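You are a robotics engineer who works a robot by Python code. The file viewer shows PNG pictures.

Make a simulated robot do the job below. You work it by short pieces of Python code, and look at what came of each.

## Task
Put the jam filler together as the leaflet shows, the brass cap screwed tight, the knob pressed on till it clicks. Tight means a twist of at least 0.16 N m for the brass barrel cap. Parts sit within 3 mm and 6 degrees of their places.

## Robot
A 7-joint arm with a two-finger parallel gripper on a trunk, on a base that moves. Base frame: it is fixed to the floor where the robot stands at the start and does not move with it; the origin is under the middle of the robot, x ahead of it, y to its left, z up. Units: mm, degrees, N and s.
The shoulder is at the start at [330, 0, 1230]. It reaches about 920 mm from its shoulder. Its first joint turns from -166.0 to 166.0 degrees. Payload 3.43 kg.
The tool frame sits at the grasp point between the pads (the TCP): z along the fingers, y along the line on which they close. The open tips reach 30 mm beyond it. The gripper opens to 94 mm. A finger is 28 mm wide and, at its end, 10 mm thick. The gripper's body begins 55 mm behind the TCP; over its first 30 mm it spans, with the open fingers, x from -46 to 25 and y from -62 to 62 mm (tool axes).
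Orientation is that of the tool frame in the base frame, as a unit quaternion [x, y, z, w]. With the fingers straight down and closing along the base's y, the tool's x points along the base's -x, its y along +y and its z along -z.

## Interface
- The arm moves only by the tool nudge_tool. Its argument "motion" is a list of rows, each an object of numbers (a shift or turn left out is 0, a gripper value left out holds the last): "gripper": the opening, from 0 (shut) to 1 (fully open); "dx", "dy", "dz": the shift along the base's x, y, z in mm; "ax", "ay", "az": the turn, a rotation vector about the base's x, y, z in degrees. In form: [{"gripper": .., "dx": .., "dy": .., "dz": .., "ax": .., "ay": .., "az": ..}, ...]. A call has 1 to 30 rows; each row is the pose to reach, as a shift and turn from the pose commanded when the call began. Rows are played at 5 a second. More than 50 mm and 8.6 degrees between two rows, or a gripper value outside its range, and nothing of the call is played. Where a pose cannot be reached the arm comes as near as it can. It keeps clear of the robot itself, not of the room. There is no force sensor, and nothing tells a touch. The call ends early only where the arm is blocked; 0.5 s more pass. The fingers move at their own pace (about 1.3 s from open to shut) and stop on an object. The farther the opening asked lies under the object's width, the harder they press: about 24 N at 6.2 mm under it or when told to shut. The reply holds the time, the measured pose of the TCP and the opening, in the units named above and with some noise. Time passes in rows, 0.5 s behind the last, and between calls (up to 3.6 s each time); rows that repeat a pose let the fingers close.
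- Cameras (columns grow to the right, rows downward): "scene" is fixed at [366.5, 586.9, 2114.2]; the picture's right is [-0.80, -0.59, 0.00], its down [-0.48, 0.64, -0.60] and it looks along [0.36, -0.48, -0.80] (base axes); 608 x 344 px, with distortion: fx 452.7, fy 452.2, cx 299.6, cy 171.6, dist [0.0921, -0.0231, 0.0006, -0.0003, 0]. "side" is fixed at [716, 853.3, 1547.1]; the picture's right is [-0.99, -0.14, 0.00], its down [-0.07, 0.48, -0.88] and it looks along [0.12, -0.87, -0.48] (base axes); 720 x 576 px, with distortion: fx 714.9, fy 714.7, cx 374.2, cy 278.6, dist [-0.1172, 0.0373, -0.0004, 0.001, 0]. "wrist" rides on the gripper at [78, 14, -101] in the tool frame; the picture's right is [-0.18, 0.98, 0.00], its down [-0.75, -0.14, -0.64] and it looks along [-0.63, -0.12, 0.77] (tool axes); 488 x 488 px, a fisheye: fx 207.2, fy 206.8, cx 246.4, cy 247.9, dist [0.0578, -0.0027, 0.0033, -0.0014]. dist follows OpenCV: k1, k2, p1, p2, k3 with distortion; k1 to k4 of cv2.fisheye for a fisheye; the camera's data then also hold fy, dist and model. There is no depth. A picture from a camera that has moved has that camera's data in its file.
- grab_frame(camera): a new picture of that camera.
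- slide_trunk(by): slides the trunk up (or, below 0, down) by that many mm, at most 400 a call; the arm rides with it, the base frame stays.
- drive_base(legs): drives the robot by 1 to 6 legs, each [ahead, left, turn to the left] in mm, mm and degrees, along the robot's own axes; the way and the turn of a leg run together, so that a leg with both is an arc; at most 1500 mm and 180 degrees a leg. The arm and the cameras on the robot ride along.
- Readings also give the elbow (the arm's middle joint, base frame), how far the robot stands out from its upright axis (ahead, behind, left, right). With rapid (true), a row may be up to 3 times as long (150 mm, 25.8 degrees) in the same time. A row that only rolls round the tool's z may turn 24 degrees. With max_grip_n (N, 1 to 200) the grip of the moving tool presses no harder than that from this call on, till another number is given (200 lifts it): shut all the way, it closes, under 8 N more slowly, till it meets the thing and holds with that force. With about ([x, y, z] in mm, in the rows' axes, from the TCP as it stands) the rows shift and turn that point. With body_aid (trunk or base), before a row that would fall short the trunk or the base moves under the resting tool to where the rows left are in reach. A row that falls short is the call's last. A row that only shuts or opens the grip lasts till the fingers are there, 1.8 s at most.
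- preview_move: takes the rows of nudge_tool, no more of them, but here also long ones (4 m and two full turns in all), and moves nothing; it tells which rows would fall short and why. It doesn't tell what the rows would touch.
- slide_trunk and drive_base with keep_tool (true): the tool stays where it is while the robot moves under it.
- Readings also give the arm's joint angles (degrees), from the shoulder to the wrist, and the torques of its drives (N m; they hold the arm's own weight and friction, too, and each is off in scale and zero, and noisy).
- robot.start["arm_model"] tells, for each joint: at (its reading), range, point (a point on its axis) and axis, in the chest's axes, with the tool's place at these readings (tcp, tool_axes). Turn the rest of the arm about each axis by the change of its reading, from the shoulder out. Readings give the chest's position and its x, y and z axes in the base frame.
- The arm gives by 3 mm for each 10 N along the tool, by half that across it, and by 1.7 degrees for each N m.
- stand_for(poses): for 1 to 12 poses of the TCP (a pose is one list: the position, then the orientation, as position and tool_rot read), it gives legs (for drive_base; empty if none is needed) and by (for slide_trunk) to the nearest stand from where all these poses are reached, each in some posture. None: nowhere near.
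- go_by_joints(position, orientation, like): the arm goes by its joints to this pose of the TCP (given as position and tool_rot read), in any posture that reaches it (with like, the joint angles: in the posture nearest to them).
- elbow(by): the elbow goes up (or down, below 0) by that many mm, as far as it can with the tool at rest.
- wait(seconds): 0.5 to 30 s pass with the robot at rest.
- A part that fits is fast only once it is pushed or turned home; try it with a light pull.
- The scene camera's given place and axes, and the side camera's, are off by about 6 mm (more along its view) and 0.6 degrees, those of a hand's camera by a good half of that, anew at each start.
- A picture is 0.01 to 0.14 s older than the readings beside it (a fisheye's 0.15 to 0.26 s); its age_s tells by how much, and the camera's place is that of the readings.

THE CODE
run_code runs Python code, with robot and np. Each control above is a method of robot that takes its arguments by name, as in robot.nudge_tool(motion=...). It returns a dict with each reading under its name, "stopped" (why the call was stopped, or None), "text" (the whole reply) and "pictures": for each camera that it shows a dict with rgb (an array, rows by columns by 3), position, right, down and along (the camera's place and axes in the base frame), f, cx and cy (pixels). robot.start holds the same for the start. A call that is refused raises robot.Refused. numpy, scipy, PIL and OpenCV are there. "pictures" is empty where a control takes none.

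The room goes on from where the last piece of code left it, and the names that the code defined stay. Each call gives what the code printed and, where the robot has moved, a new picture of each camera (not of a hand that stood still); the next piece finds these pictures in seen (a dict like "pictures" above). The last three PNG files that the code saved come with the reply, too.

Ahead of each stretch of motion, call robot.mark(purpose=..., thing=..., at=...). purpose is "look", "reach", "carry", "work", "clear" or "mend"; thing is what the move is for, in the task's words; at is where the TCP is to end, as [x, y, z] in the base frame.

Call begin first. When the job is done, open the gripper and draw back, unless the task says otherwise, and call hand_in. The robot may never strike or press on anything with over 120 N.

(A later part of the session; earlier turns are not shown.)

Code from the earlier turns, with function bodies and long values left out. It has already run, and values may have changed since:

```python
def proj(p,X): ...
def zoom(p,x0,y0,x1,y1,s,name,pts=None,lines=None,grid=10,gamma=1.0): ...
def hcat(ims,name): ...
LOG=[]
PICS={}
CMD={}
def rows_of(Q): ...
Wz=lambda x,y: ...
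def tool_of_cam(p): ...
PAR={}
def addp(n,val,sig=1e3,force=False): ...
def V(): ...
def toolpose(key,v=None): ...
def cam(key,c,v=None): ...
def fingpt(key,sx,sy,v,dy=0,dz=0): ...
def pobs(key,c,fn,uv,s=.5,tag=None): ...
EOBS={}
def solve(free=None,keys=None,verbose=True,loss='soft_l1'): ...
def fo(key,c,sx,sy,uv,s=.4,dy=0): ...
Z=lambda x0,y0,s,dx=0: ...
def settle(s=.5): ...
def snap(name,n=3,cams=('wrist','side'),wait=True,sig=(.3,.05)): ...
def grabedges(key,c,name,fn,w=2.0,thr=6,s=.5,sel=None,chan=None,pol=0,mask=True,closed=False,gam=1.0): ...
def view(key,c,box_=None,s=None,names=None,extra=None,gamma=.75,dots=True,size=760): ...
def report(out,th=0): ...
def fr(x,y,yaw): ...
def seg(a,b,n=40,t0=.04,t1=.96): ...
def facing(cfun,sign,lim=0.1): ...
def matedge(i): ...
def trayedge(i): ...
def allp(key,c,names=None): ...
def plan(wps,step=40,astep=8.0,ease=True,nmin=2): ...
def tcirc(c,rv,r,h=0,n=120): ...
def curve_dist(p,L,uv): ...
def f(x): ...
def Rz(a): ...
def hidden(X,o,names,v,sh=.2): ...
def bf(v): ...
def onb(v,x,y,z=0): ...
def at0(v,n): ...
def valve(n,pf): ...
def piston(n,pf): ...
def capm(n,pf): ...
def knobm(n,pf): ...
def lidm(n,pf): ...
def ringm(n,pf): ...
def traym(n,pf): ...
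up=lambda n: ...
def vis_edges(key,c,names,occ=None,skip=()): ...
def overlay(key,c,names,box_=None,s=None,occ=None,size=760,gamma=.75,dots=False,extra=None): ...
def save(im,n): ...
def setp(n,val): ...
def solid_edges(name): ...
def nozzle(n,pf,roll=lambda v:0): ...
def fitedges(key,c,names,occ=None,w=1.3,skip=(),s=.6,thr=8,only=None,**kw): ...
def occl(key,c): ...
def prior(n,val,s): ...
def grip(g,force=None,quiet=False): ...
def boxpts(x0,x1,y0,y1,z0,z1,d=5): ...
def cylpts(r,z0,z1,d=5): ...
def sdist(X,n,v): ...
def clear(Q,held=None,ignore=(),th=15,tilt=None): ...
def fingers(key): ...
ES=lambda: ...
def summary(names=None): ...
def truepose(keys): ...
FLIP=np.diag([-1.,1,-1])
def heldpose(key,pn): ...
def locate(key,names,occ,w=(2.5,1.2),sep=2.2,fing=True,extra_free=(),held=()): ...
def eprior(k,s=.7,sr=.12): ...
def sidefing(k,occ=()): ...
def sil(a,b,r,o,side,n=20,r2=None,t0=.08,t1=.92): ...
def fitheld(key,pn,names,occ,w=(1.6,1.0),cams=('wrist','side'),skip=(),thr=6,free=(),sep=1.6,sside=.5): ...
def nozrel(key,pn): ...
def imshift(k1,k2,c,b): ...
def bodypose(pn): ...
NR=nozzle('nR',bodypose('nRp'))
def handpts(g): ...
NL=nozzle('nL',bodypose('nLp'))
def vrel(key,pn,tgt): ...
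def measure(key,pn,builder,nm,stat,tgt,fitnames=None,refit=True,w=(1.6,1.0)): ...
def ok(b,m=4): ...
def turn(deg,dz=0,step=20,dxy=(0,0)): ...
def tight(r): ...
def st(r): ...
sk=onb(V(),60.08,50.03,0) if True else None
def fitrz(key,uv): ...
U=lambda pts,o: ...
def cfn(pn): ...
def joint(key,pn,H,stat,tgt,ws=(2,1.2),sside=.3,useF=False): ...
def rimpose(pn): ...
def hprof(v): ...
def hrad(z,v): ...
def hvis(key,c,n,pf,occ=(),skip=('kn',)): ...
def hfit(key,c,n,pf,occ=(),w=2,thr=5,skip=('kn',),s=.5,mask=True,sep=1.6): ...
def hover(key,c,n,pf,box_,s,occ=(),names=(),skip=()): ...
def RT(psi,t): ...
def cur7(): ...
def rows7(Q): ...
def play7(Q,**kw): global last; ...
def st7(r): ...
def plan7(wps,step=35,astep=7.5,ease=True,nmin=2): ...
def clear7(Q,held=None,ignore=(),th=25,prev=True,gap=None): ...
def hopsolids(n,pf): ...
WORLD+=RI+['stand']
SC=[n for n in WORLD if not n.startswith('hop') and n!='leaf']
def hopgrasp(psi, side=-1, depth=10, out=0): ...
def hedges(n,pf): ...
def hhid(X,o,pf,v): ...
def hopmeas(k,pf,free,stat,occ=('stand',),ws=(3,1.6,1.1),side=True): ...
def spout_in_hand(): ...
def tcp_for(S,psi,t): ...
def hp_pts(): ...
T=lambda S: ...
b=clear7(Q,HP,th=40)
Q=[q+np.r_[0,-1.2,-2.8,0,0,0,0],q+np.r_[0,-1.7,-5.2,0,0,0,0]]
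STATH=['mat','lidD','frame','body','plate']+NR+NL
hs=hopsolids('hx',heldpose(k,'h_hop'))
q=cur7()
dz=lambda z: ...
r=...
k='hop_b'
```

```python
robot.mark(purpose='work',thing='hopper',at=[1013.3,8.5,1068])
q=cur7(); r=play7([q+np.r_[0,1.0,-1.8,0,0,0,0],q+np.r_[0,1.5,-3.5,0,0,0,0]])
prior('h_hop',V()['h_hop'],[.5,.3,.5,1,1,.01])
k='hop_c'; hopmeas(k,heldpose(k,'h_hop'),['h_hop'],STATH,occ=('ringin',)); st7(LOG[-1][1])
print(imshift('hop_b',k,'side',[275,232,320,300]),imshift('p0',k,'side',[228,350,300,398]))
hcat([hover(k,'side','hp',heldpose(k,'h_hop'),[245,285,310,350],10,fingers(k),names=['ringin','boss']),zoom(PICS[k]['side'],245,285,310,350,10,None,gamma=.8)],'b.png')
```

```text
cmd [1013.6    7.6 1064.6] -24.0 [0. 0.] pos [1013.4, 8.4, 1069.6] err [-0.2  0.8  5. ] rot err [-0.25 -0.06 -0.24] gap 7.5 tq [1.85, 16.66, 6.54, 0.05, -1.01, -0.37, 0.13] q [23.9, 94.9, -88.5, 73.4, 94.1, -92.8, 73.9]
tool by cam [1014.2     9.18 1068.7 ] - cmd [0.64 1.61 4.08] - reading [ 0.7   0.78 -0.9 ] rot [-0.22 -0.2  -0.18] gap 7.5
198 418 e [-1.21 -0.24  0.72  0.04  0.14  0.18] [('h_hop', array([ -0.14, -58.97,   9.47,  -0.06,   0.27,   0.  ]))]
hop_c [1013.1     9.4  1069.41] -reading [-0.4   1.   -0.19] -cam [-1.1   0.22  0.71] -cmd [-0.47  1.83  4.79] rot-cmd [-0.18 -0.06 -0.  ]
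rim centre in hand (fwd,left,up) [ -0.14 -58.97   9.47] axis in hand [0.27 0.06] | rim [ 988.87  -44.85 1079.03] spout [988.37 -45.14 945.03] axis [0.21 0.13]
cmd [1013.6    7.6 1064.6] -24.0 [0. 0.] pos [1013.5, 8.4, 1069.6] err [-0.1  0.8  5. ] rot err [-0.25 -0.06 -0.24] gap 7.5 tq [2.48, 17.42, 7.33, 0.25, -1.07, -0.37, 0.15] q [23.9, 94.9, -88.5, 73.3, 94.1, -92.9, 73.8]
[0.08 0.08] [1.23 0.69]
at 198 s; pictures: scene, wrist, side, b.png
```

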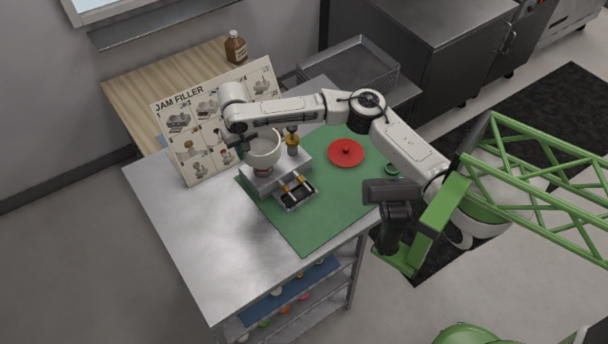

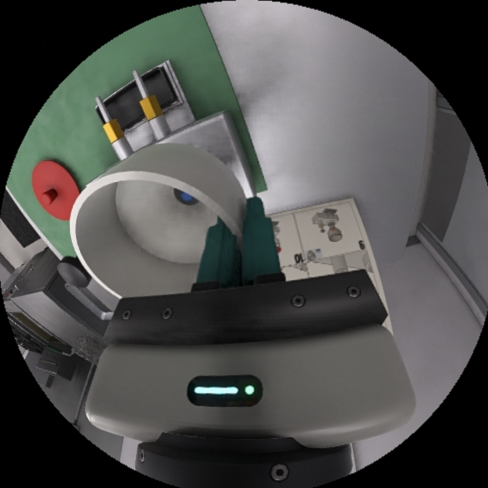

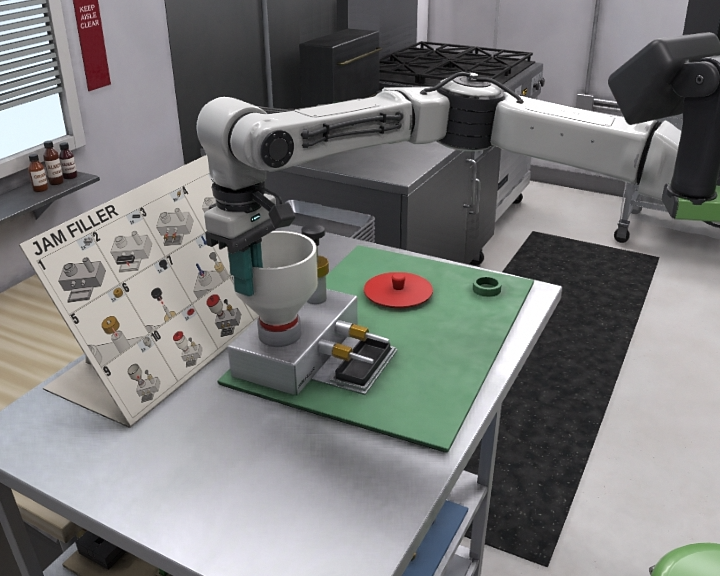

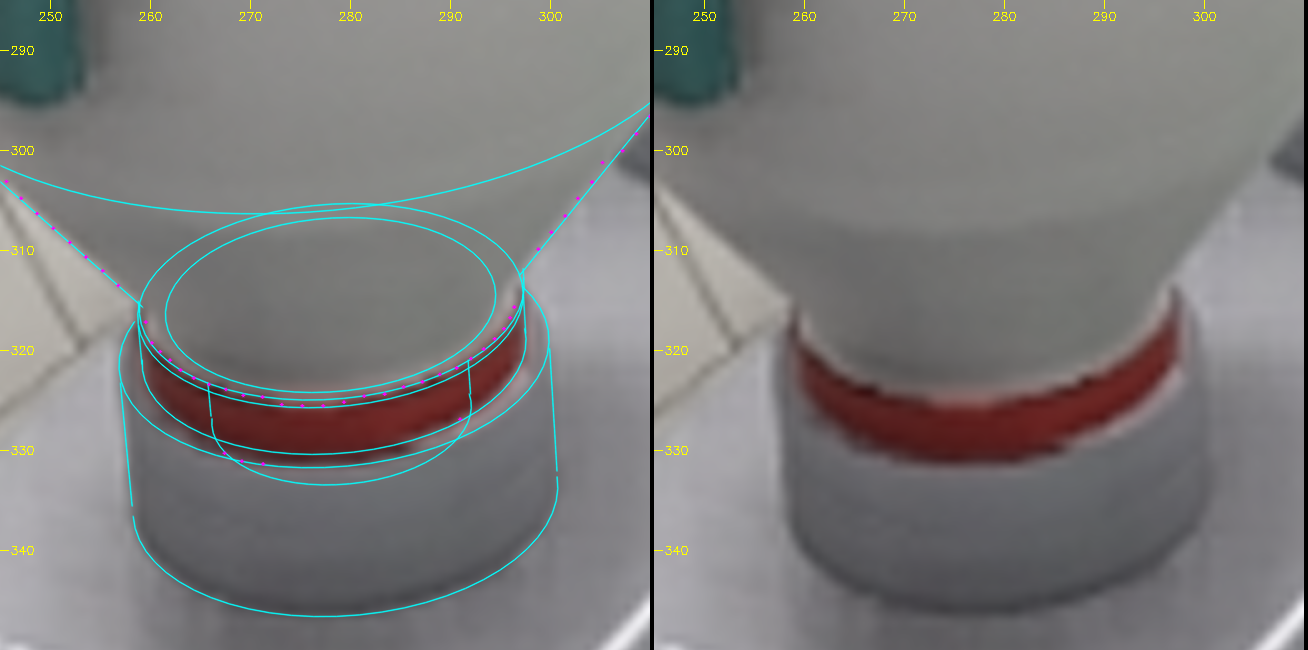

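```python
hcat([overlay(k,'side',['body','boss'],[220,310,310,405],7,occ=SC),overlay('p0','side',['body','boss'],[220,310,310,405],7,occ=SC)],'a.png')
ims=[]
for kk in PICS:
    if 'wrist' in PICS[kk]:
        p=cam(kk,'wrist'); o=p['position']; q=proj(p,np.array([[830.9,-301.3,878.]]))[0]; dd=np.hypot(o[0]-830.9,o[1]+301.3)
        if np.hypot(*(q-244))<215 and q[1]<290: print(kk,q.round(),'dist %.0f elev %.0f'%(dd,np.degrees(np.arctan2(o[2]-878,dd))),end='; ')
hcat([overlay('knob_f','side',['lidD','lidK'],[360,268,440,312],12,occ=SC),],'b.png')
hcat([zoom(PICS['knob_f']['side'],360,268,440,312,12,None,gamma=.7)],'c.png')
```

```text
tray_hi [260. 249.] dist 221 elev 49; tray_hi2 [260. 249.] dist 221 elev 49; n2_pre [ 94. 268.] dist 260 elev 32; n2_a [ 87. 259.] dist 254 elev 32; n2_b [ 80. 249.] dist 245 elev 33; n2_c [ 80. 249.] dist 245 elev 33; n2_d [ 78. 249.] dist 245 elev 33; n2_e [ 79. 251.] dist 248 elev 33; n2_rel [ 81. 248.] dist 245 elev 33; n1_pre [ 69. 272.] dist 312 elev 27; n1_b [ 56. 257.] dist 302 elev 28; pist_hi [295.  85.] dist 57 elev 77; pist_grip [305.  81.] dist 54 elev 75; pist_pre [132. 130.] dist 185 elev 61; pist_pre2 [129. 129.] dist 187 elev 60; cap_hi [381. 190.] dist 135 elev 48; cap_at [395. 205.] dist 135 elev 43; cap_pre [302. 235.] dist 257 elev 50; cap_a [307. 246.] dist 256 elev 47; cap_b [310. 258.] dist 256 elev 44; cap_c [373.  75.] dist 149 elev 58; cap_d [121. 211.] dist 225 elev 47; cap_e [249. 276.] dist 268 elev 42; cap_f [390. 154.] dist 191 elev 51; cap_g [248. 277.] dist 268 elev 41; cap_h [248. 277.] dist 268 elev 41; cap_i [ 94. 122.] dist 175 elev 53; cap_t1 [ 97. 165.] dist 197 elev 50; cap_t2 [116. 214.] dist 225 elev 46; cap_rel [120. 214.] dist 223 elev 46; knob_hi [250.  71.] dist 20 elev 83; knob_at [251.  63.]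 dist 21 elev 81; knob_grip [247.  64.] dist 21 elev 81; knob_pre [126. 149.] dist 196 elev 58; knob_a [123. 148.] dist 196 elev 58; knob_b [121. 149.] dist 196 elev 57; knob_c [120. 150.] dist 196 elev 57; knob_d [120. 150.] dist 196 elev 57; knob_e [119. 150.] dist 197 elev 57; knob_f [123. 149.] dist 196 elev 57; valve_pre [ 53. 199.] dist 316 elev 36; valve_in [ 48. 202.] dist 318 elev 35; ring_pre [ 48. 200.] dist 317 elev 35; ring_a [ 47. 202.] dist 317 elev 35; ring_b [ 43. 206.] dist 317 elev 34; hop_hi [280. 229.] dist 227 elev 51; hop_at [285. 250.] dist 223 elev 46; hop_grip [285. 250.] dist 222 elev 46; hop_up [282. 238.] dist 214 elev 51; hop_pre [ 63. 186.] dist 377 elev 40; hop_a [ 62. 186.] dist 375 elev 40; hop_b [ 55. 191.] dist 376 elev 38; hop_c [ 55. 191.] dist 376 elev 38;
at 198 s; pictures: a.png, b.png, c.png
```

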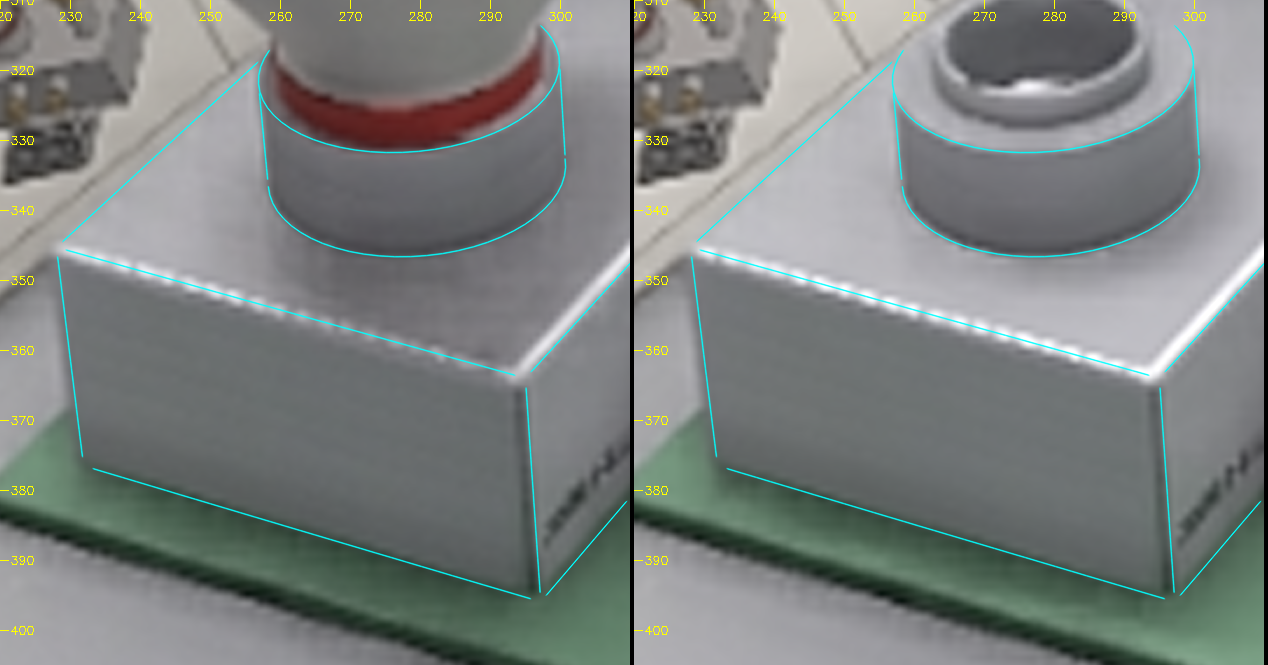

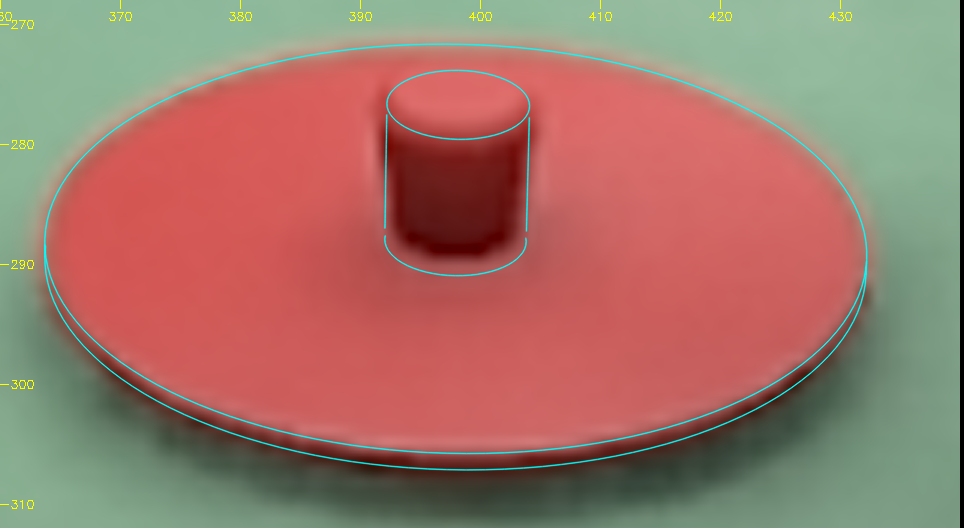

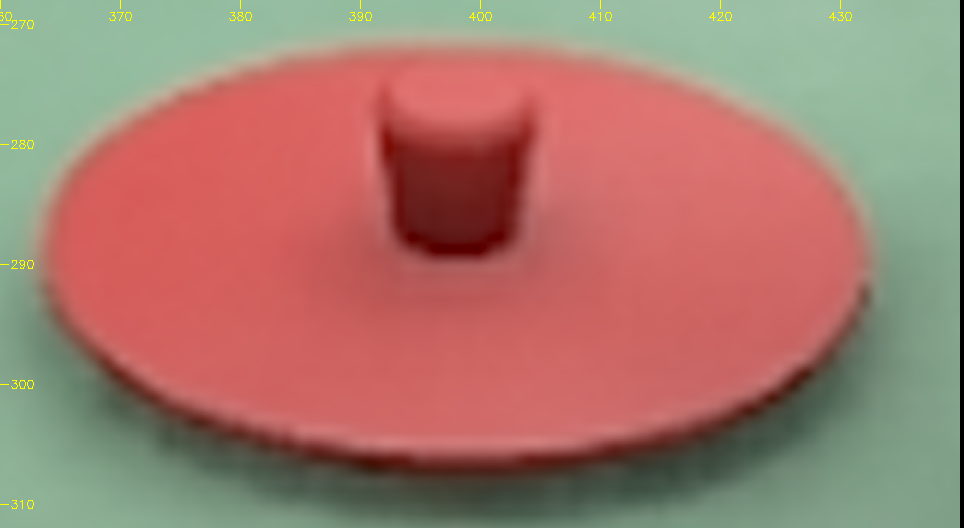

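```python
addp('hopin',[988.8,-45.1,1078.9,0,0],[2,2,1.5,1.5,1.5],force=True); pI=rimpose('hopin')
WORLD+=hopsolids('hin',pI); SC=[n for n in WORLD if not n.startswith('hop') and n!='leaf']
robot.mark(purpose='clear',thing='hopper',at=[1013.5,8.7,1125])
r=play7([[1013.5,8.6,1068.6,-24,0,0,0],[1013.5,8.6,1068.6,-24,32,0,0]])
wv=[([1013.5,8.6,1112],-24,32),([985,-8,1135],-24,32),([880,-150,1095],-24,44),([835,-288,975],-24,44),([831.6,-301.3,940],-24,44),([831.5,-301.4,917],-24,44)]
Q=plan7(wv,step=33); b=clear7(Q,th=30); print(Q.round(1))
```

```text
cmd [1013.5    8.6 1068.6] -24.0 [0. 0.] pos [1013.1, 8.3, 1068.0] err [-0.4 -0.3 -0.6] rot err [-0.11  0.02 -0.24] gap 31.5 tq [-0.53, 20.64, 9.51, 1.46, -0.93, -0.17, 0.18] q [23.8, 94.9, -88.4, 73.1, 94.0, -92.9, 73.7]
rows 18 clearance: hand-hinA 5.8@7.2, hand-lidD 6.7@18.0, hand-lidK 10.2@16.8, hand-mat 16.5@18.0, hand-hinB 24.9@0.2
every row is in reach
[[1013.5    8.6 1085.8  -24.    32.     0.     0. ]
 [1012.2    7.9 1116.7  -24.    32.     0.     0. ]
 [ 990.1   -4.4 1134.   -24.    32.     0.     0. ]
 [ 966.4  -24.5 1133.6  -24.    44.     0.     0. ]
 [ 945.6  -47.3 1129.2  -24.    44.     0.     0. ]
 [ 926.8  -71.5 1122.9  -24.    44.     0.     0. ]
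 [ 909.7  -96.4 1115.2  -24.    44.     0.     0. ]
 [ 894.2 -122.  1106.2  -24.    44.     0.     0. ]
 [ 880.8 -148.2 1095.8  -24.    44.     0.     0. ]
 [ 870.  -174.3 1082.7  -24.    44.     0.     0. ]
 [ 860.9 -199.5 1066.6  -24.    44.     0.     0. ]
 [ 853.2 -223.6 1048.3  -24.    44.     0.     0. ]
 [ 846.5 -246.2 1027.8  -24.    44.     0.     0. ]
 [ 840.7 -266.9 1005.3  -24.    44.     0.     0. ]
 [ 835.8 -284.9  980.2  -24.    44.     0.     0. ]
 [ 832.2 -298.9  952.6  -24.    44.     0.     0. ]
 [ 831.5 -301.4  927.9  -24.    44.     0.     0. ]
 [ 831.5 -301.4  917.   -24.    44.     0.     0. ]]
at 199 s; pictures: scene, wrist, side
```

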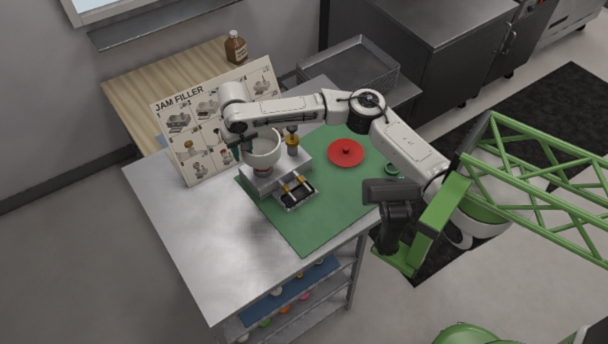

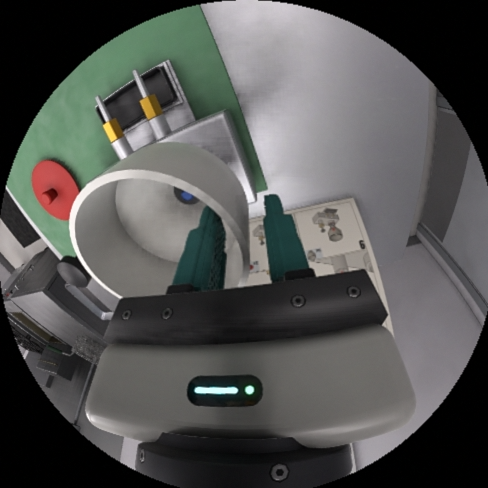

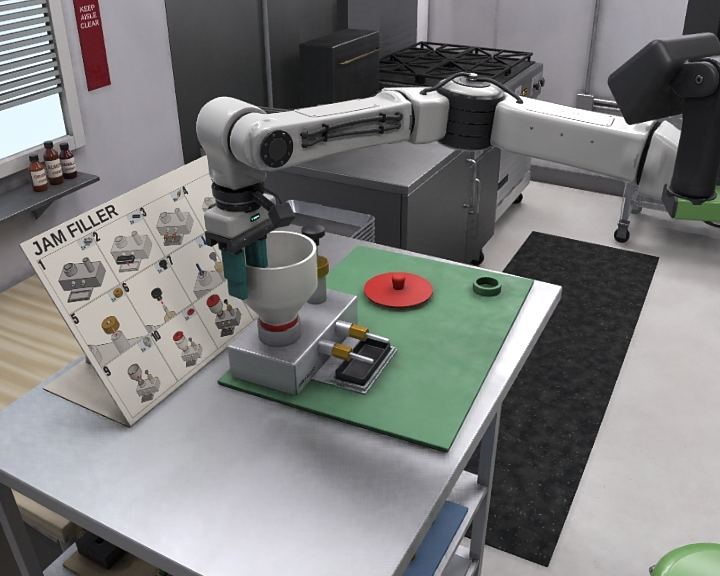

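```python
k='hop_rel'; hopmeas(k,pI,['hopin'],STATH,occ=('ringin',))
wv=[([1013.7,8.8,1114],-24,32),([985,-6,1142],-24,32),([885,-135,1122],-24,44),([835,-288,980],-24,44),([831.6,-301.3,942],-24,44),([831.5,-301.4,917],-24,44)]
Q=plan7(wv,step=33); b=clear7(Q,th=30); ok(b,6)
robot.mark(purpose='reach',thing='lid',at=[830.9,-301.3,913])
r=play7(Q)
k='lid_at'; d=snap(k,sig=(1,.12)); eprior(k)
locate(k,['mat','lidD','frame','barrel','capin','stand'][:-1],SC+fingers(k))
v=V(); t,R=toolpose(k,v); Rh=R@FLIP
print('tool',t,'lid rel (fwd,left,up)',Rh.T@(np.r_[v['lidp'],870.5]-t))
hcat([overlay(k,'wrist',['lidD','lidK'],[140,110,350,300],4,occ=SC+fingers(k),dots=True),hover(k,'side','hp',pI,[225,215,325,350],6,[],names=['boss'])],'a.png')
```

```text
tool by cam [1014.25    8.82 1068.84] - cmd [0.75 0.22 0.24] - reading [1.15 0.32 0.74] rot [-0.12 -0.12 -0.21] gap 31.5
204 455 e [-0.68 -0.17  0.58 -0.07  0.09  0.21] [('hopin', array([ 988.8 ,  -44.69, 1079.11,   -0.1 ,    0.2 ]))]
hop_rel [1013.68    9.12 1069.41] -reading [0.58 0.62 1.31] -cam [-0.57  0.29  0.58] -cmd [0.18 0.52 0.81] rot-cmd [-0.19 -0.04 -0.  ]
rim centre in hand (fwd,left,up) [ -0.91 -58.84   9.53] axis in hand [0.25 0.02] | rim [ 988.8   -44.69 1079.11] spout [988.33 -44.93 945.11] axis [0.2 0.1]
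rows 18 clearance: hand-lidD 6.7@18.0, hand-lidK 10.3@16.8, hand-hinA 11.8@0.5, hand-mat 16.5@18.0, hand-hinB 24.9@0.2
every row is in reach
cmd [ 831.5 -301.4  917. ] -24.0 [0. 0.] pos [831.3, -302.7, 916.7] err [-0.2 -1.3 -0.3] rot err [-0.14 -0.09 -0.24] gap 43.4 tq [-0.84, 15.31, 10.83, 3.58, -1.04, -0.12, 0.26] q [74.3, 81.4, -99.2, 107.4, 78.8, -83.8, 58.6]
tool by cam [ 832.46 -301.59  916.93] - cmd [ 0.96 -0.19 -0.07] - reading [0.96 0.71 0.43] rot [-0.17 -0.18 -0.06] gap 43.4
lid_at 200 e [-1.14 -0.43 -0.55 -0.02 -0.11 -0.06] +- [0.12 0.11 0.07 0.04 0.06 0.05]
lid_at [ 831.43 -301.56  916.38] -reading [-0.07  0.74 -0.12] -cam [-1.03  0.03 -0.55] -cmd [-0.07 -0.16 -0.62] rot-cmd [-0.19 -0.29 -0.12]
tool [ 831.32 -302.02  916.38] lid rel (fwd,left,up) [ -0.98   0.52 -45.87]
at 204 s; pictures: scene, wrist, side, a.png
```

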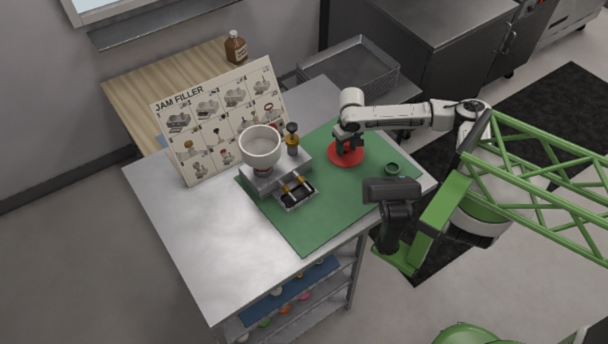

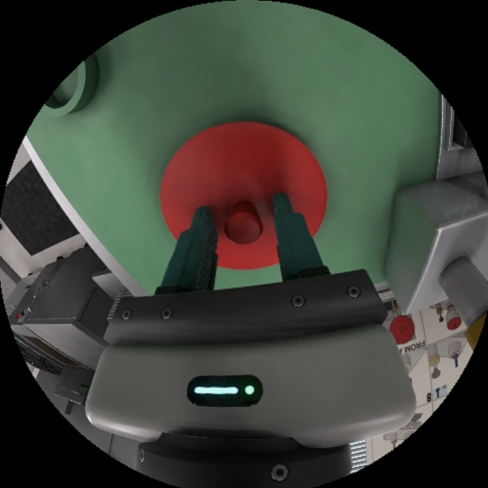

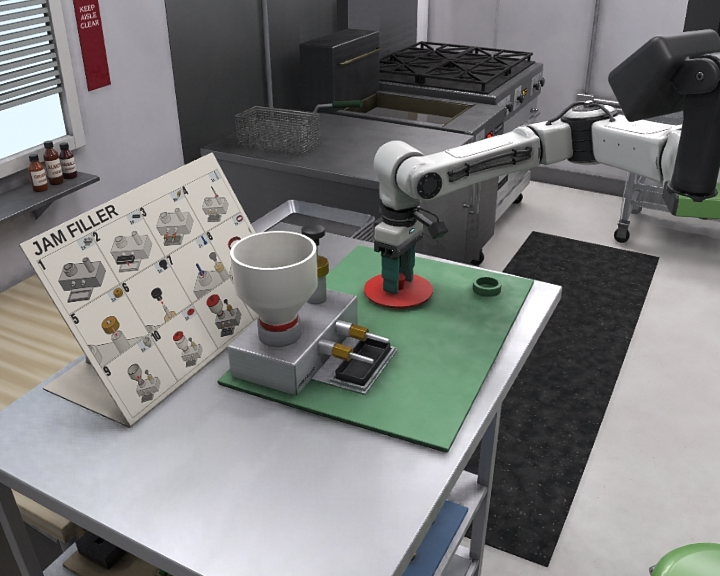

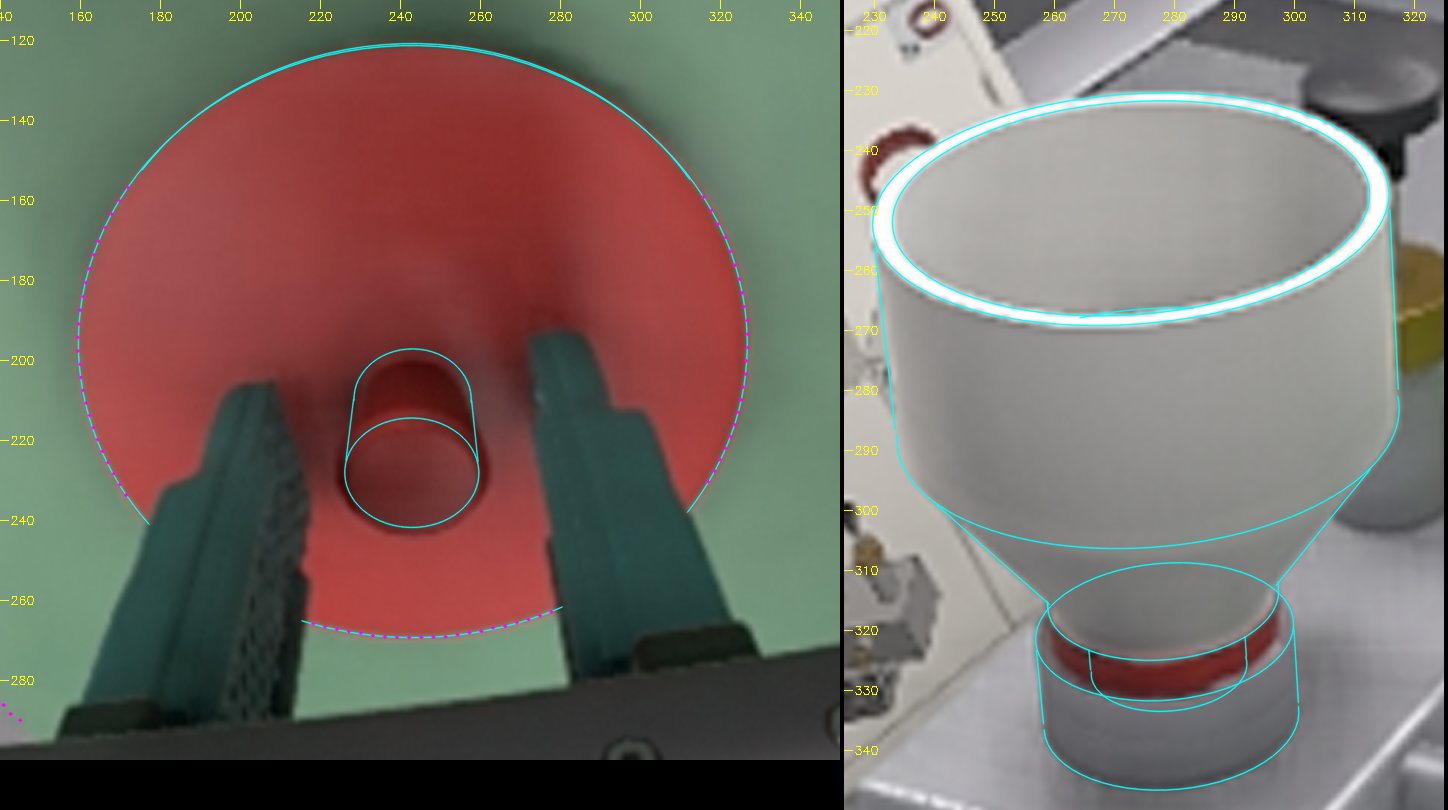

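```python
r=play7([[830.9,-301.2,913.3,-24,34,0,0],[830.9,-301.2,913.3,-24,0,0,0]],max_grip_n=26)
for n in('lidD','lidK'): WORLD.remove(n)
SC=[n for n in WORLD if not n.startswith('hop') and n!='leaf']
k='lid_grip'; d=snap(k,sig=(1,.12)); eprior(k)
addp('h_lid',[-.3,.45,-42.3,0,0,0],[1,.4,1.2,1.5,1.5,.01],force=True)
H=lidm('hl',heldpose(k,'h_lid'))
locate(k,['mat','frame','barrel','capin'],SC+H+fingers(k))
fitheld(k,'h_lid',H[:1],SC+H,w=(2.5,1.4,1.0),skip=('.c1','.s'),sep=.1)
vrel(k,'h_lid',np.r_[V()['lidp'],870.5])
hcat([overlay(k,'wrist',H,[140,110,350,300],4,occ=SC+H+fingers(k),dots=True),overlay(k,'side',H+fingers(k),[358,250,440,315],9,occ=SC+H+fingers(k),dots=True)],'a.png')
```

```text
cmd [ 830.9 -301.2  913.3] -24.0 [0. 0.] pos [831.9, -300.6, 911.7] err [ 1.   0.6 -1.6] rot err [-0.11  0.02 -0.24] gap 24.5 tq [-0.52, 15.88, 10.94, 2.83, -1.06, -0.2, 0.17] q [74.4, 81.0, -99.5, 107.4, 78.4, -83.7, 58.6]
tool by cam [ 831.25 -301.72  911.86] - cmd [ 0.35 -0.52 -1.44] - reading [-0.65 -1.02  0.16] rot [-0.17 -0.11 -0.18] gap 24.5
lid_grip 113 e [-0.16  0.17  0.32 -0.14  0.02  0.01] +- [0.45 0.24 0.1  0.07 0.07 0.08]
lid_grip [ 831.2  -301.1   912.18] -reading [-0.7  -0.4   0.48] -cam [-0.05  0.63  0.32] -cmd [ 0.3   0.1  -1.12] rot-cmd [-0.31 -0.09 -0.16]
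h_lid [  0.11   0.62 -41.79   0.14   0.31   0.  ] +- [0.07 0.07 0.11 0.13 0.14 0.01]
bottom - target [ 0.65  0.04 -0.12] tilt (x,y) deg [0.13 0.06]
at 206 s; pictures: scene, wrist, side, a.png
```

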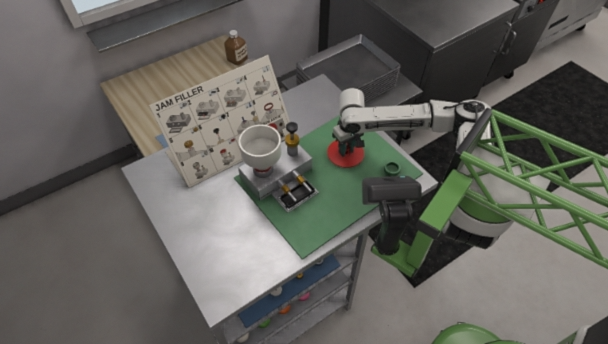

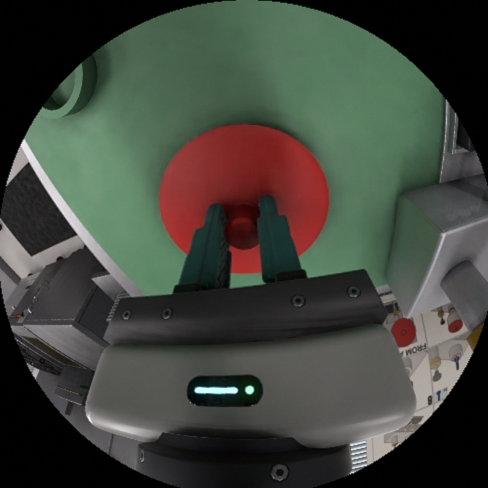

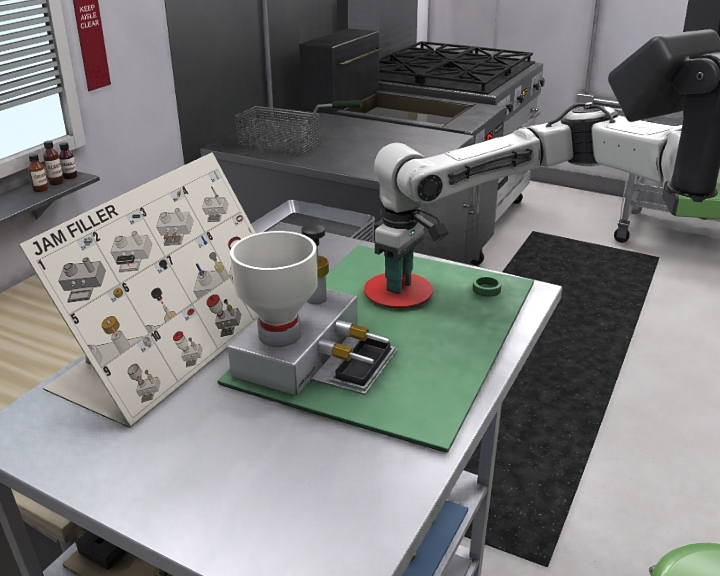

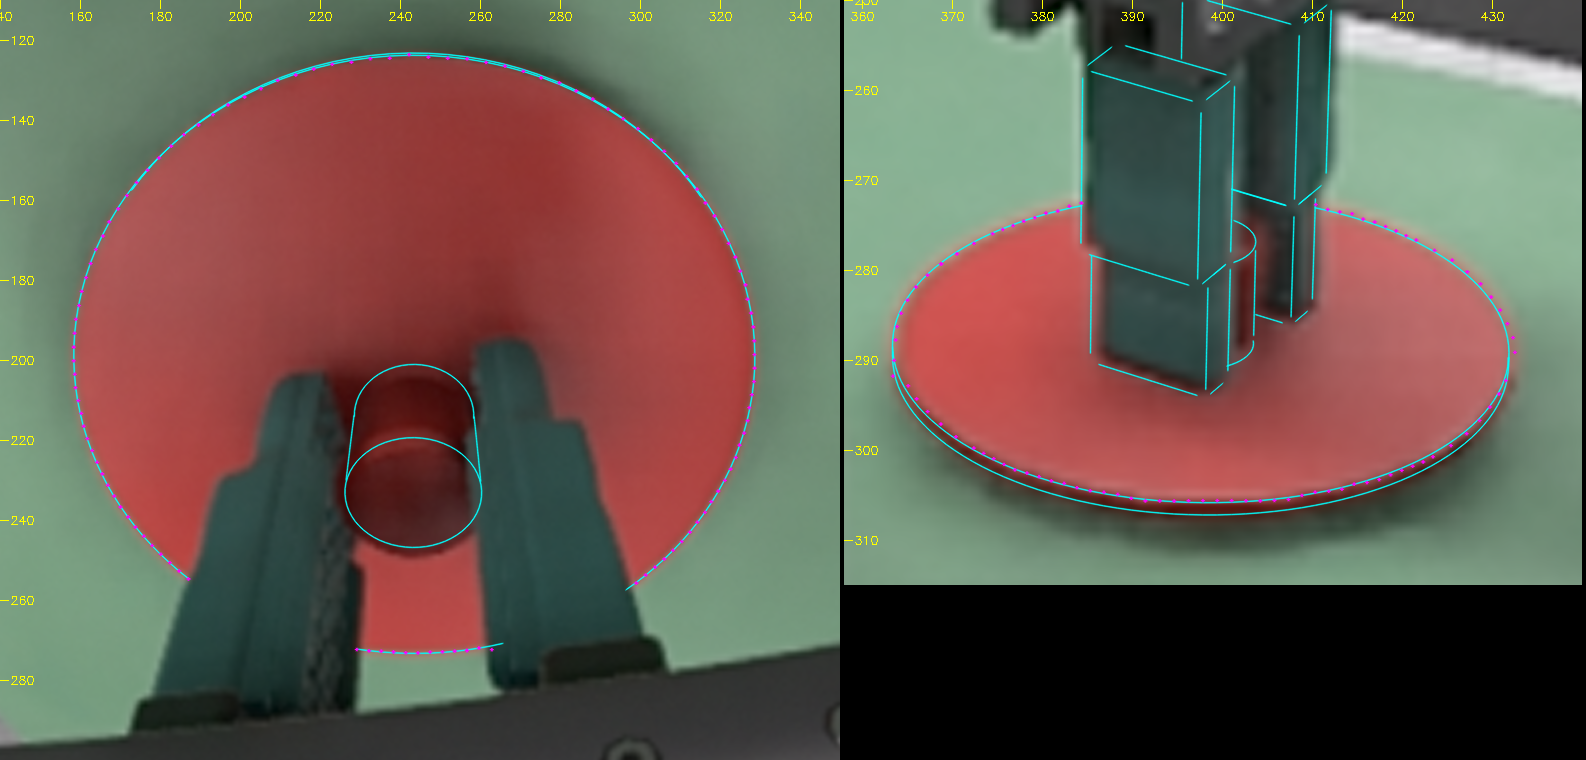

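```python
HP=np.vstack([cylpts(64,31.9,34.8),cylpts(58,35,41.8),cylpts(40,41.7,41.8),cylpts(20,41.7,41.8)])
hc=V()['hopin'][:3]
wv=[([832,-298,960],-24,0),([850,-235,1085],-24,0),([910,-130,1147],-24,0),([975,-58,1150],-24,0),([hc[0]+.3,hc[1]-.6,1138],-24,0),([hc[0]+.3,hc[1]-.6,1128],-24,0)]
Q=plan7(wv,step=32); b=clear7(Q,HP,th=40); print(Q.round(1)); ok(b,5)
robot.mark(purpose='carry',thing='lid',at=[hc[0],hc[1],1114])
r=play7(Q)
k='lid_pre'; d=snap(k,sig=(1,.12)); eprior(k)
prior('h_lid',V()['h_lid'],[1,.4,.6,2,3,.01])
H=lidm('hl',heldpose(k,'h_lid'))
STATL=['mat','frame','barrel','capin','knobinH','body','plate']+NR+NL
locate(k,STATL,SC+H+fingers(k))
fitheld(k,'h_lid',H[:1],SC+H,w=(2.5,1.4,1.0),skip=('.c1','.s'),sep=.1)
vrel(k,'h_lid',hc)
hcat([overlay(k,'wrist',H+STATL,[30,20,350,300],2.8,occ=SC+H+fingers(k),dots=True),hover(k,'side','hp',pI,[220,200,325,290],8,H+fingers(k),names=H)],'a.png')
```

```text
rows 16 clearance: held-mat 5.3@0.2, held-hinA 6.9@16.0, hand-mat 17.1@0.2, held-knobinH 23.9@8.5, hand-hinA 35.7@16.0, held-knobinS 37.7@8.5
every row is in reach
[[ 831.1 -300.7  930.5  -24.     0.     0.     0. ]
 [ 832.1 -297.8  961.6  -24.     0.     0.     0. ]
 [ 834.  -290.6  991.9  -24.     0.     0.     0. ]
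 [ 837.1 -278.7 1020.7  -24.     0.     0.     0. ]
 [ 841.1 -263.5 1047.7  -24.     0.     0.     0. ]
 [ 846.5 -245.6 1072.8  -24.     0.     0.     0. ]
 [ 854.  -225.  1095.   -24.     0.     0.     0. ]
 [ 864.9 -202.5 1113.7  -24.     0.     0.     0. ]
 [ 878.2 -178.9 1129.4  -24.     0.     0.     0. ]
 [ 893.5 -154.4 1141.2  -24.     0.     0.     0. ]
 [ 910.7 -129.  1147.1  -24.     0.     0.     0. ]
 [ 930.2 -104.7 1148.6  -24.     0.     0.     0. ]
 [ 951.4  -81.7 1149.6  -24.     0.     0.     0. ]
 [ 973.4  -59.5 1150.   -24.     0.     0.     0. ]
 [ 989.   -45.4 1138.9  -24.     0.     0.     0. ]
 [ 989.1  -45.3 1128.   -24.     0.     0.     0. ]]
cmd [ 989.1  -45.3 1128. ] -24.0 [0. 0.] pos [988.0, -43.4, 1129.7] err [-1.1  1.9  1.7] rot err [-0.11  0.02 -0.24] gap 24.5 tq [-0.72, 19.19, 10.53, 1.47, -1.11, -0.11, 0.18] q [32.5, 99.9, -84.6, 80.6, 98.8, -96.9, 73.4]
tool by cam [ 988.9   -44.48 1129.52] - cmd [-0.2   0.81  1.52] - reading [ 1.   -0.98 -0.08] rot [-0.18 -0.15 -0.21] gap 24.5
lid_pre 277 e [-0.71 -0.5  -0.31  0.1   0.21  0.06] +- [0.22 0.2  0.26 0.04 0.06 0.06]
lid_pre [ 988.3   -44.52 1129.2 ] -reading [ 0.4  -1.02 -0.4 ] -cam [-0.6  -0.04 -0.32] -cmd [-0.8   0.77  1.2 ] rot-cmd [-0.08  0.05 -0.15]
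h_lid [  0.24   0.7  -42.29  -0.22  -0.08   0.  ] +- [0.07 0.07 0.09 0.11 0.12 0.01]
bottom - target [-0.14  0.19  7.8 ] tilt (x,y) deg [0.07 0.31]
at 210 s; pictures: scene, wrist, side, a.png
```

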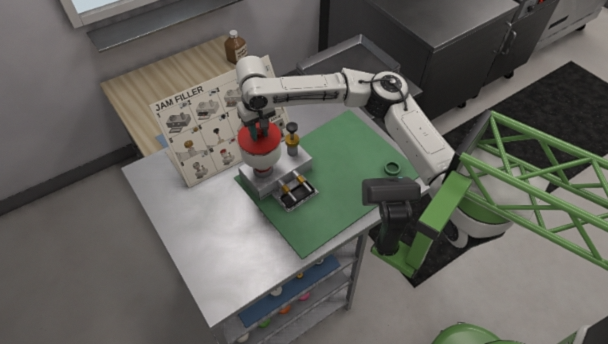

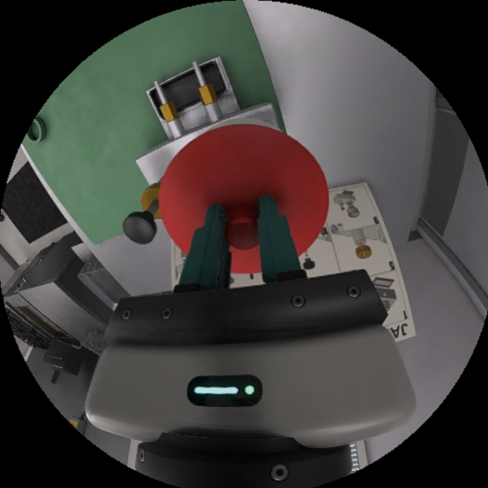

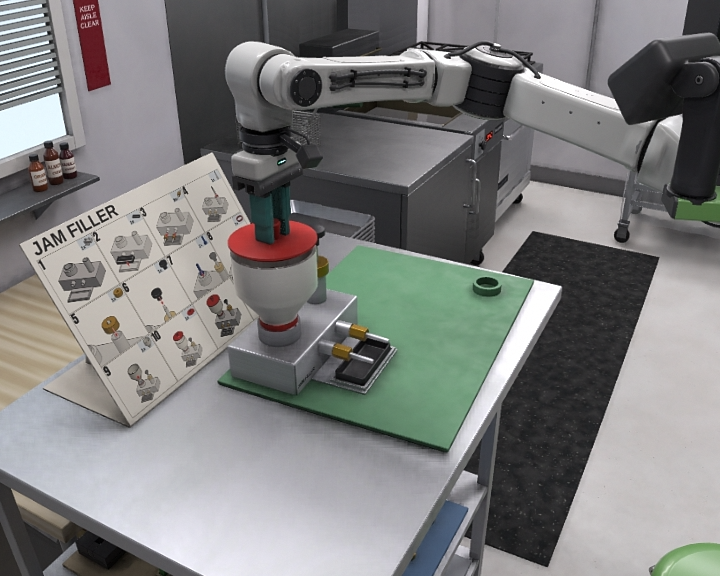

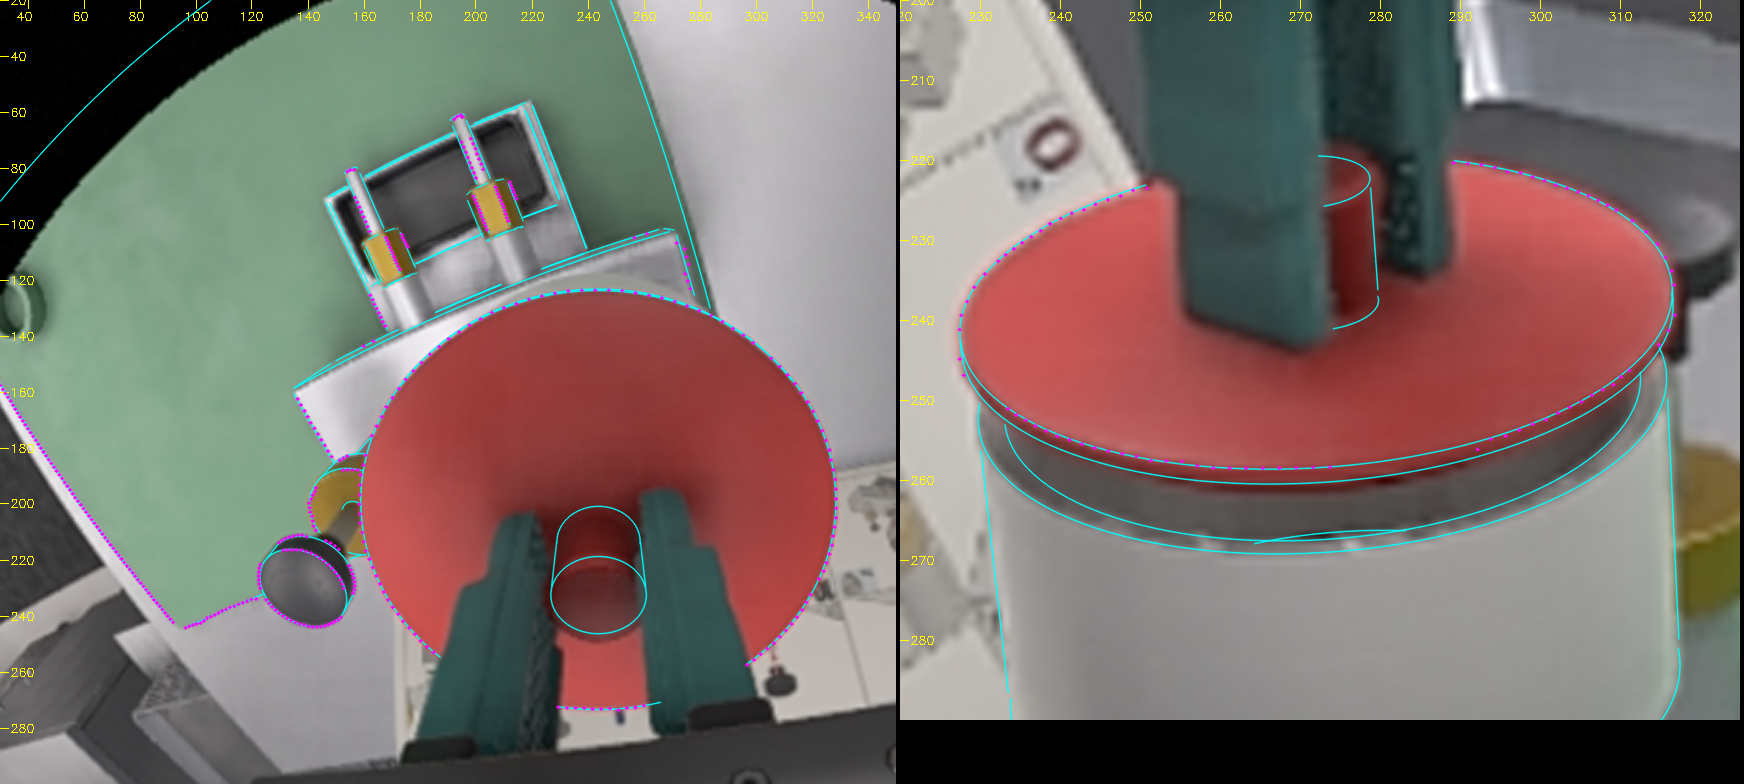

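```python
def lidmeas(k,new=True):
    if new: d=snap(k,sig=(1,.12))
    eprior(k); H=lidm('hl',heldpose(k,'h_lid'))
    for o in [o for o in EOBS if o[0]==k]: del EOBS[o]
    locate(k,STATL,SC+H+fingers(k))
    fitheld(k,'h_lid',H[:1],SC+H,w=(2.0,1.2),skip=('.c1','.s'),sep=.1,cams=('wrist',))
    fitedges(k,'side',H[:1],SC+H+fingers(k),w=1.2,mask=False,skip=('.c1','.s'),sep=.1,s=.5)
    solve(free=['h_lid','e_'+k],keys=[k],verbose=False); truepose([k]); print(PAR['h_lid']['v'],PAR['e_'+k]['sd'])
    return vrel(k,'h_lid',hc),H
STATL=['mat','frame','barrel','capin','body','plate']+NR+NL
e,H=lidmeas('lid_pre',False)
hcat([overlay(k,'wrist',STATL,[110,40,300,250],4.5,occ=SC+H+fingers(k),dots=True)],'b.png')
```

```text
lid_pre 206 e [-1.74 -0.5  -0.48  0.06  0.08  0.06] +- [0.33 0.23 0.43 0.05 0.07 0.06]
lid_pre [ 987.26  -44.52 1129.03] -reading [-0.64 -1.02 -0.57] -cam [-1.64 -0.04 -0.48] -cmd [-1.83  0.77  1.03] rot-cmd [-0.12 -0.08 -0.15]
h_lid [  0.19   0.66 -41.94  -0.03   0.16   0.  ] +- [0.08 0.08 0.16 0.24 0.23 0.01]
lid_pre [ 987.81  -44.53 1128.84] -reading [-0.09 -1.03 -0.76] -cam [-1.09 -0.04 -0.68] -cmd [-1.29  0.76  0.84] rot-cmd [-0.13 -0.   -0.17]
[  0.27   0.71 -42.04  -0.17   0.02   0.  ] [0.2  0.21 0.19 0.04 0.06 0.06]
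bottom - target [-0.56  0.15  7.69] tilt (x,y) deg [0.09 0.28]
at 210 s; pictures: b.png
```

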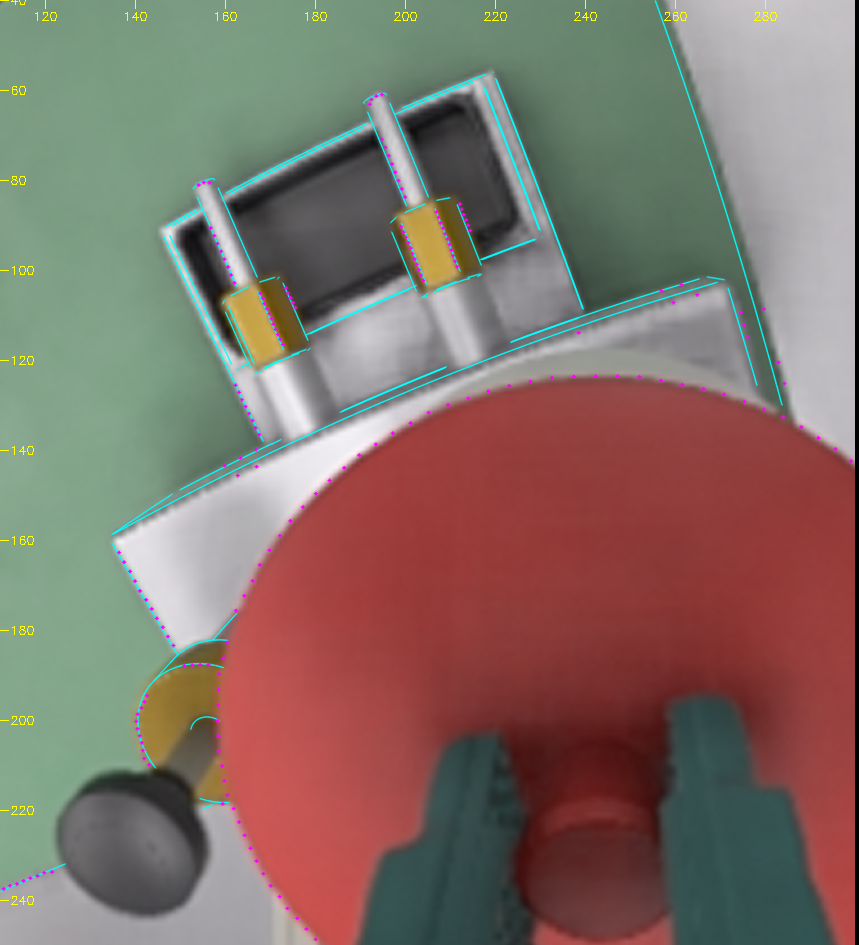

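```python
q=cur7(); r=play7([q+np.r_[.2,0,-3.5,0,0,0,0],q+np.r_[.2,0,-6,0,0,0,0]])
prior('h_lid',V()['h_lid'],[.3,.2,.3,.5,.5,.01])
k='lid_a'; e,H=lidmeas(k)
hcat([hover(k,'wrist','hp',pI,[140,100,350,290],4,H+fingers(k),names=H),hover(k,'side','hp',pI,[220,200,325,290],8,H+fingers(k),names=H)],'a.png')
```

```text
cmd [ 989.3  -45.3 1122. ] -24.0 [0. 0.] pos [988.4, -46.3, 1123.7] err [-0.9 -1.   1.7] rot err [-0.11  0.02 -0.24] gap 24.5 tq [-0.33, 19.29, 10.97, 1.12, -1.09, -0.05, 0.18] q [32.7, 99.3, -84.8, 81.0, 98.3, -96.5, 73.4]
tool by cam [ 989.45  -46.01 1121.67] - cmd [ 0.16 -0.71 -0.33] - reading [ 1.05  0.19 -2.03] rot [-0.15 -0.13 -0.1 ] gap 24.5
lid_a 200 e [-1.72 -0.53  0.8   0.07  0.1  -0.07] +- [0.32 0.21 0.4  0.05 0.07 0.06]
lid_a [ 987.84  -46.07 1122.47] -reading [-0.56  0.13 -1.23] -cam [-1.61 -0.07  0.8 ] -cmd [-1.46 -0.78  0.47] rot-cmd [-0.08 -0.03 -0.18]
h_lid [  0.23   0.69 -41.99  -0.17   0.05   0.  ] +- [0.08 0.08 0.15 0.21 0.21 0.01]
lid_a [ 988.21  -46.05 1122.09] -reading [-0.19  0.15 -1.61] -cam [-1.24 -0.04  0.42] -cmd [-1.08 -0.76  0.09] rot-cmd [-0.11  0.03 -0.19]
[  0.29   0.75 -42.07  -0.36  -0.06   0.  ] [0.2  0.2  0.18 0.04 0.06 0.06]
bottom - target [-0.14 -1.33  0.92] tilt (x,y) deg [0.12 0.47]
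at 211 s; pictures: scene, wrist, side, a.png
```

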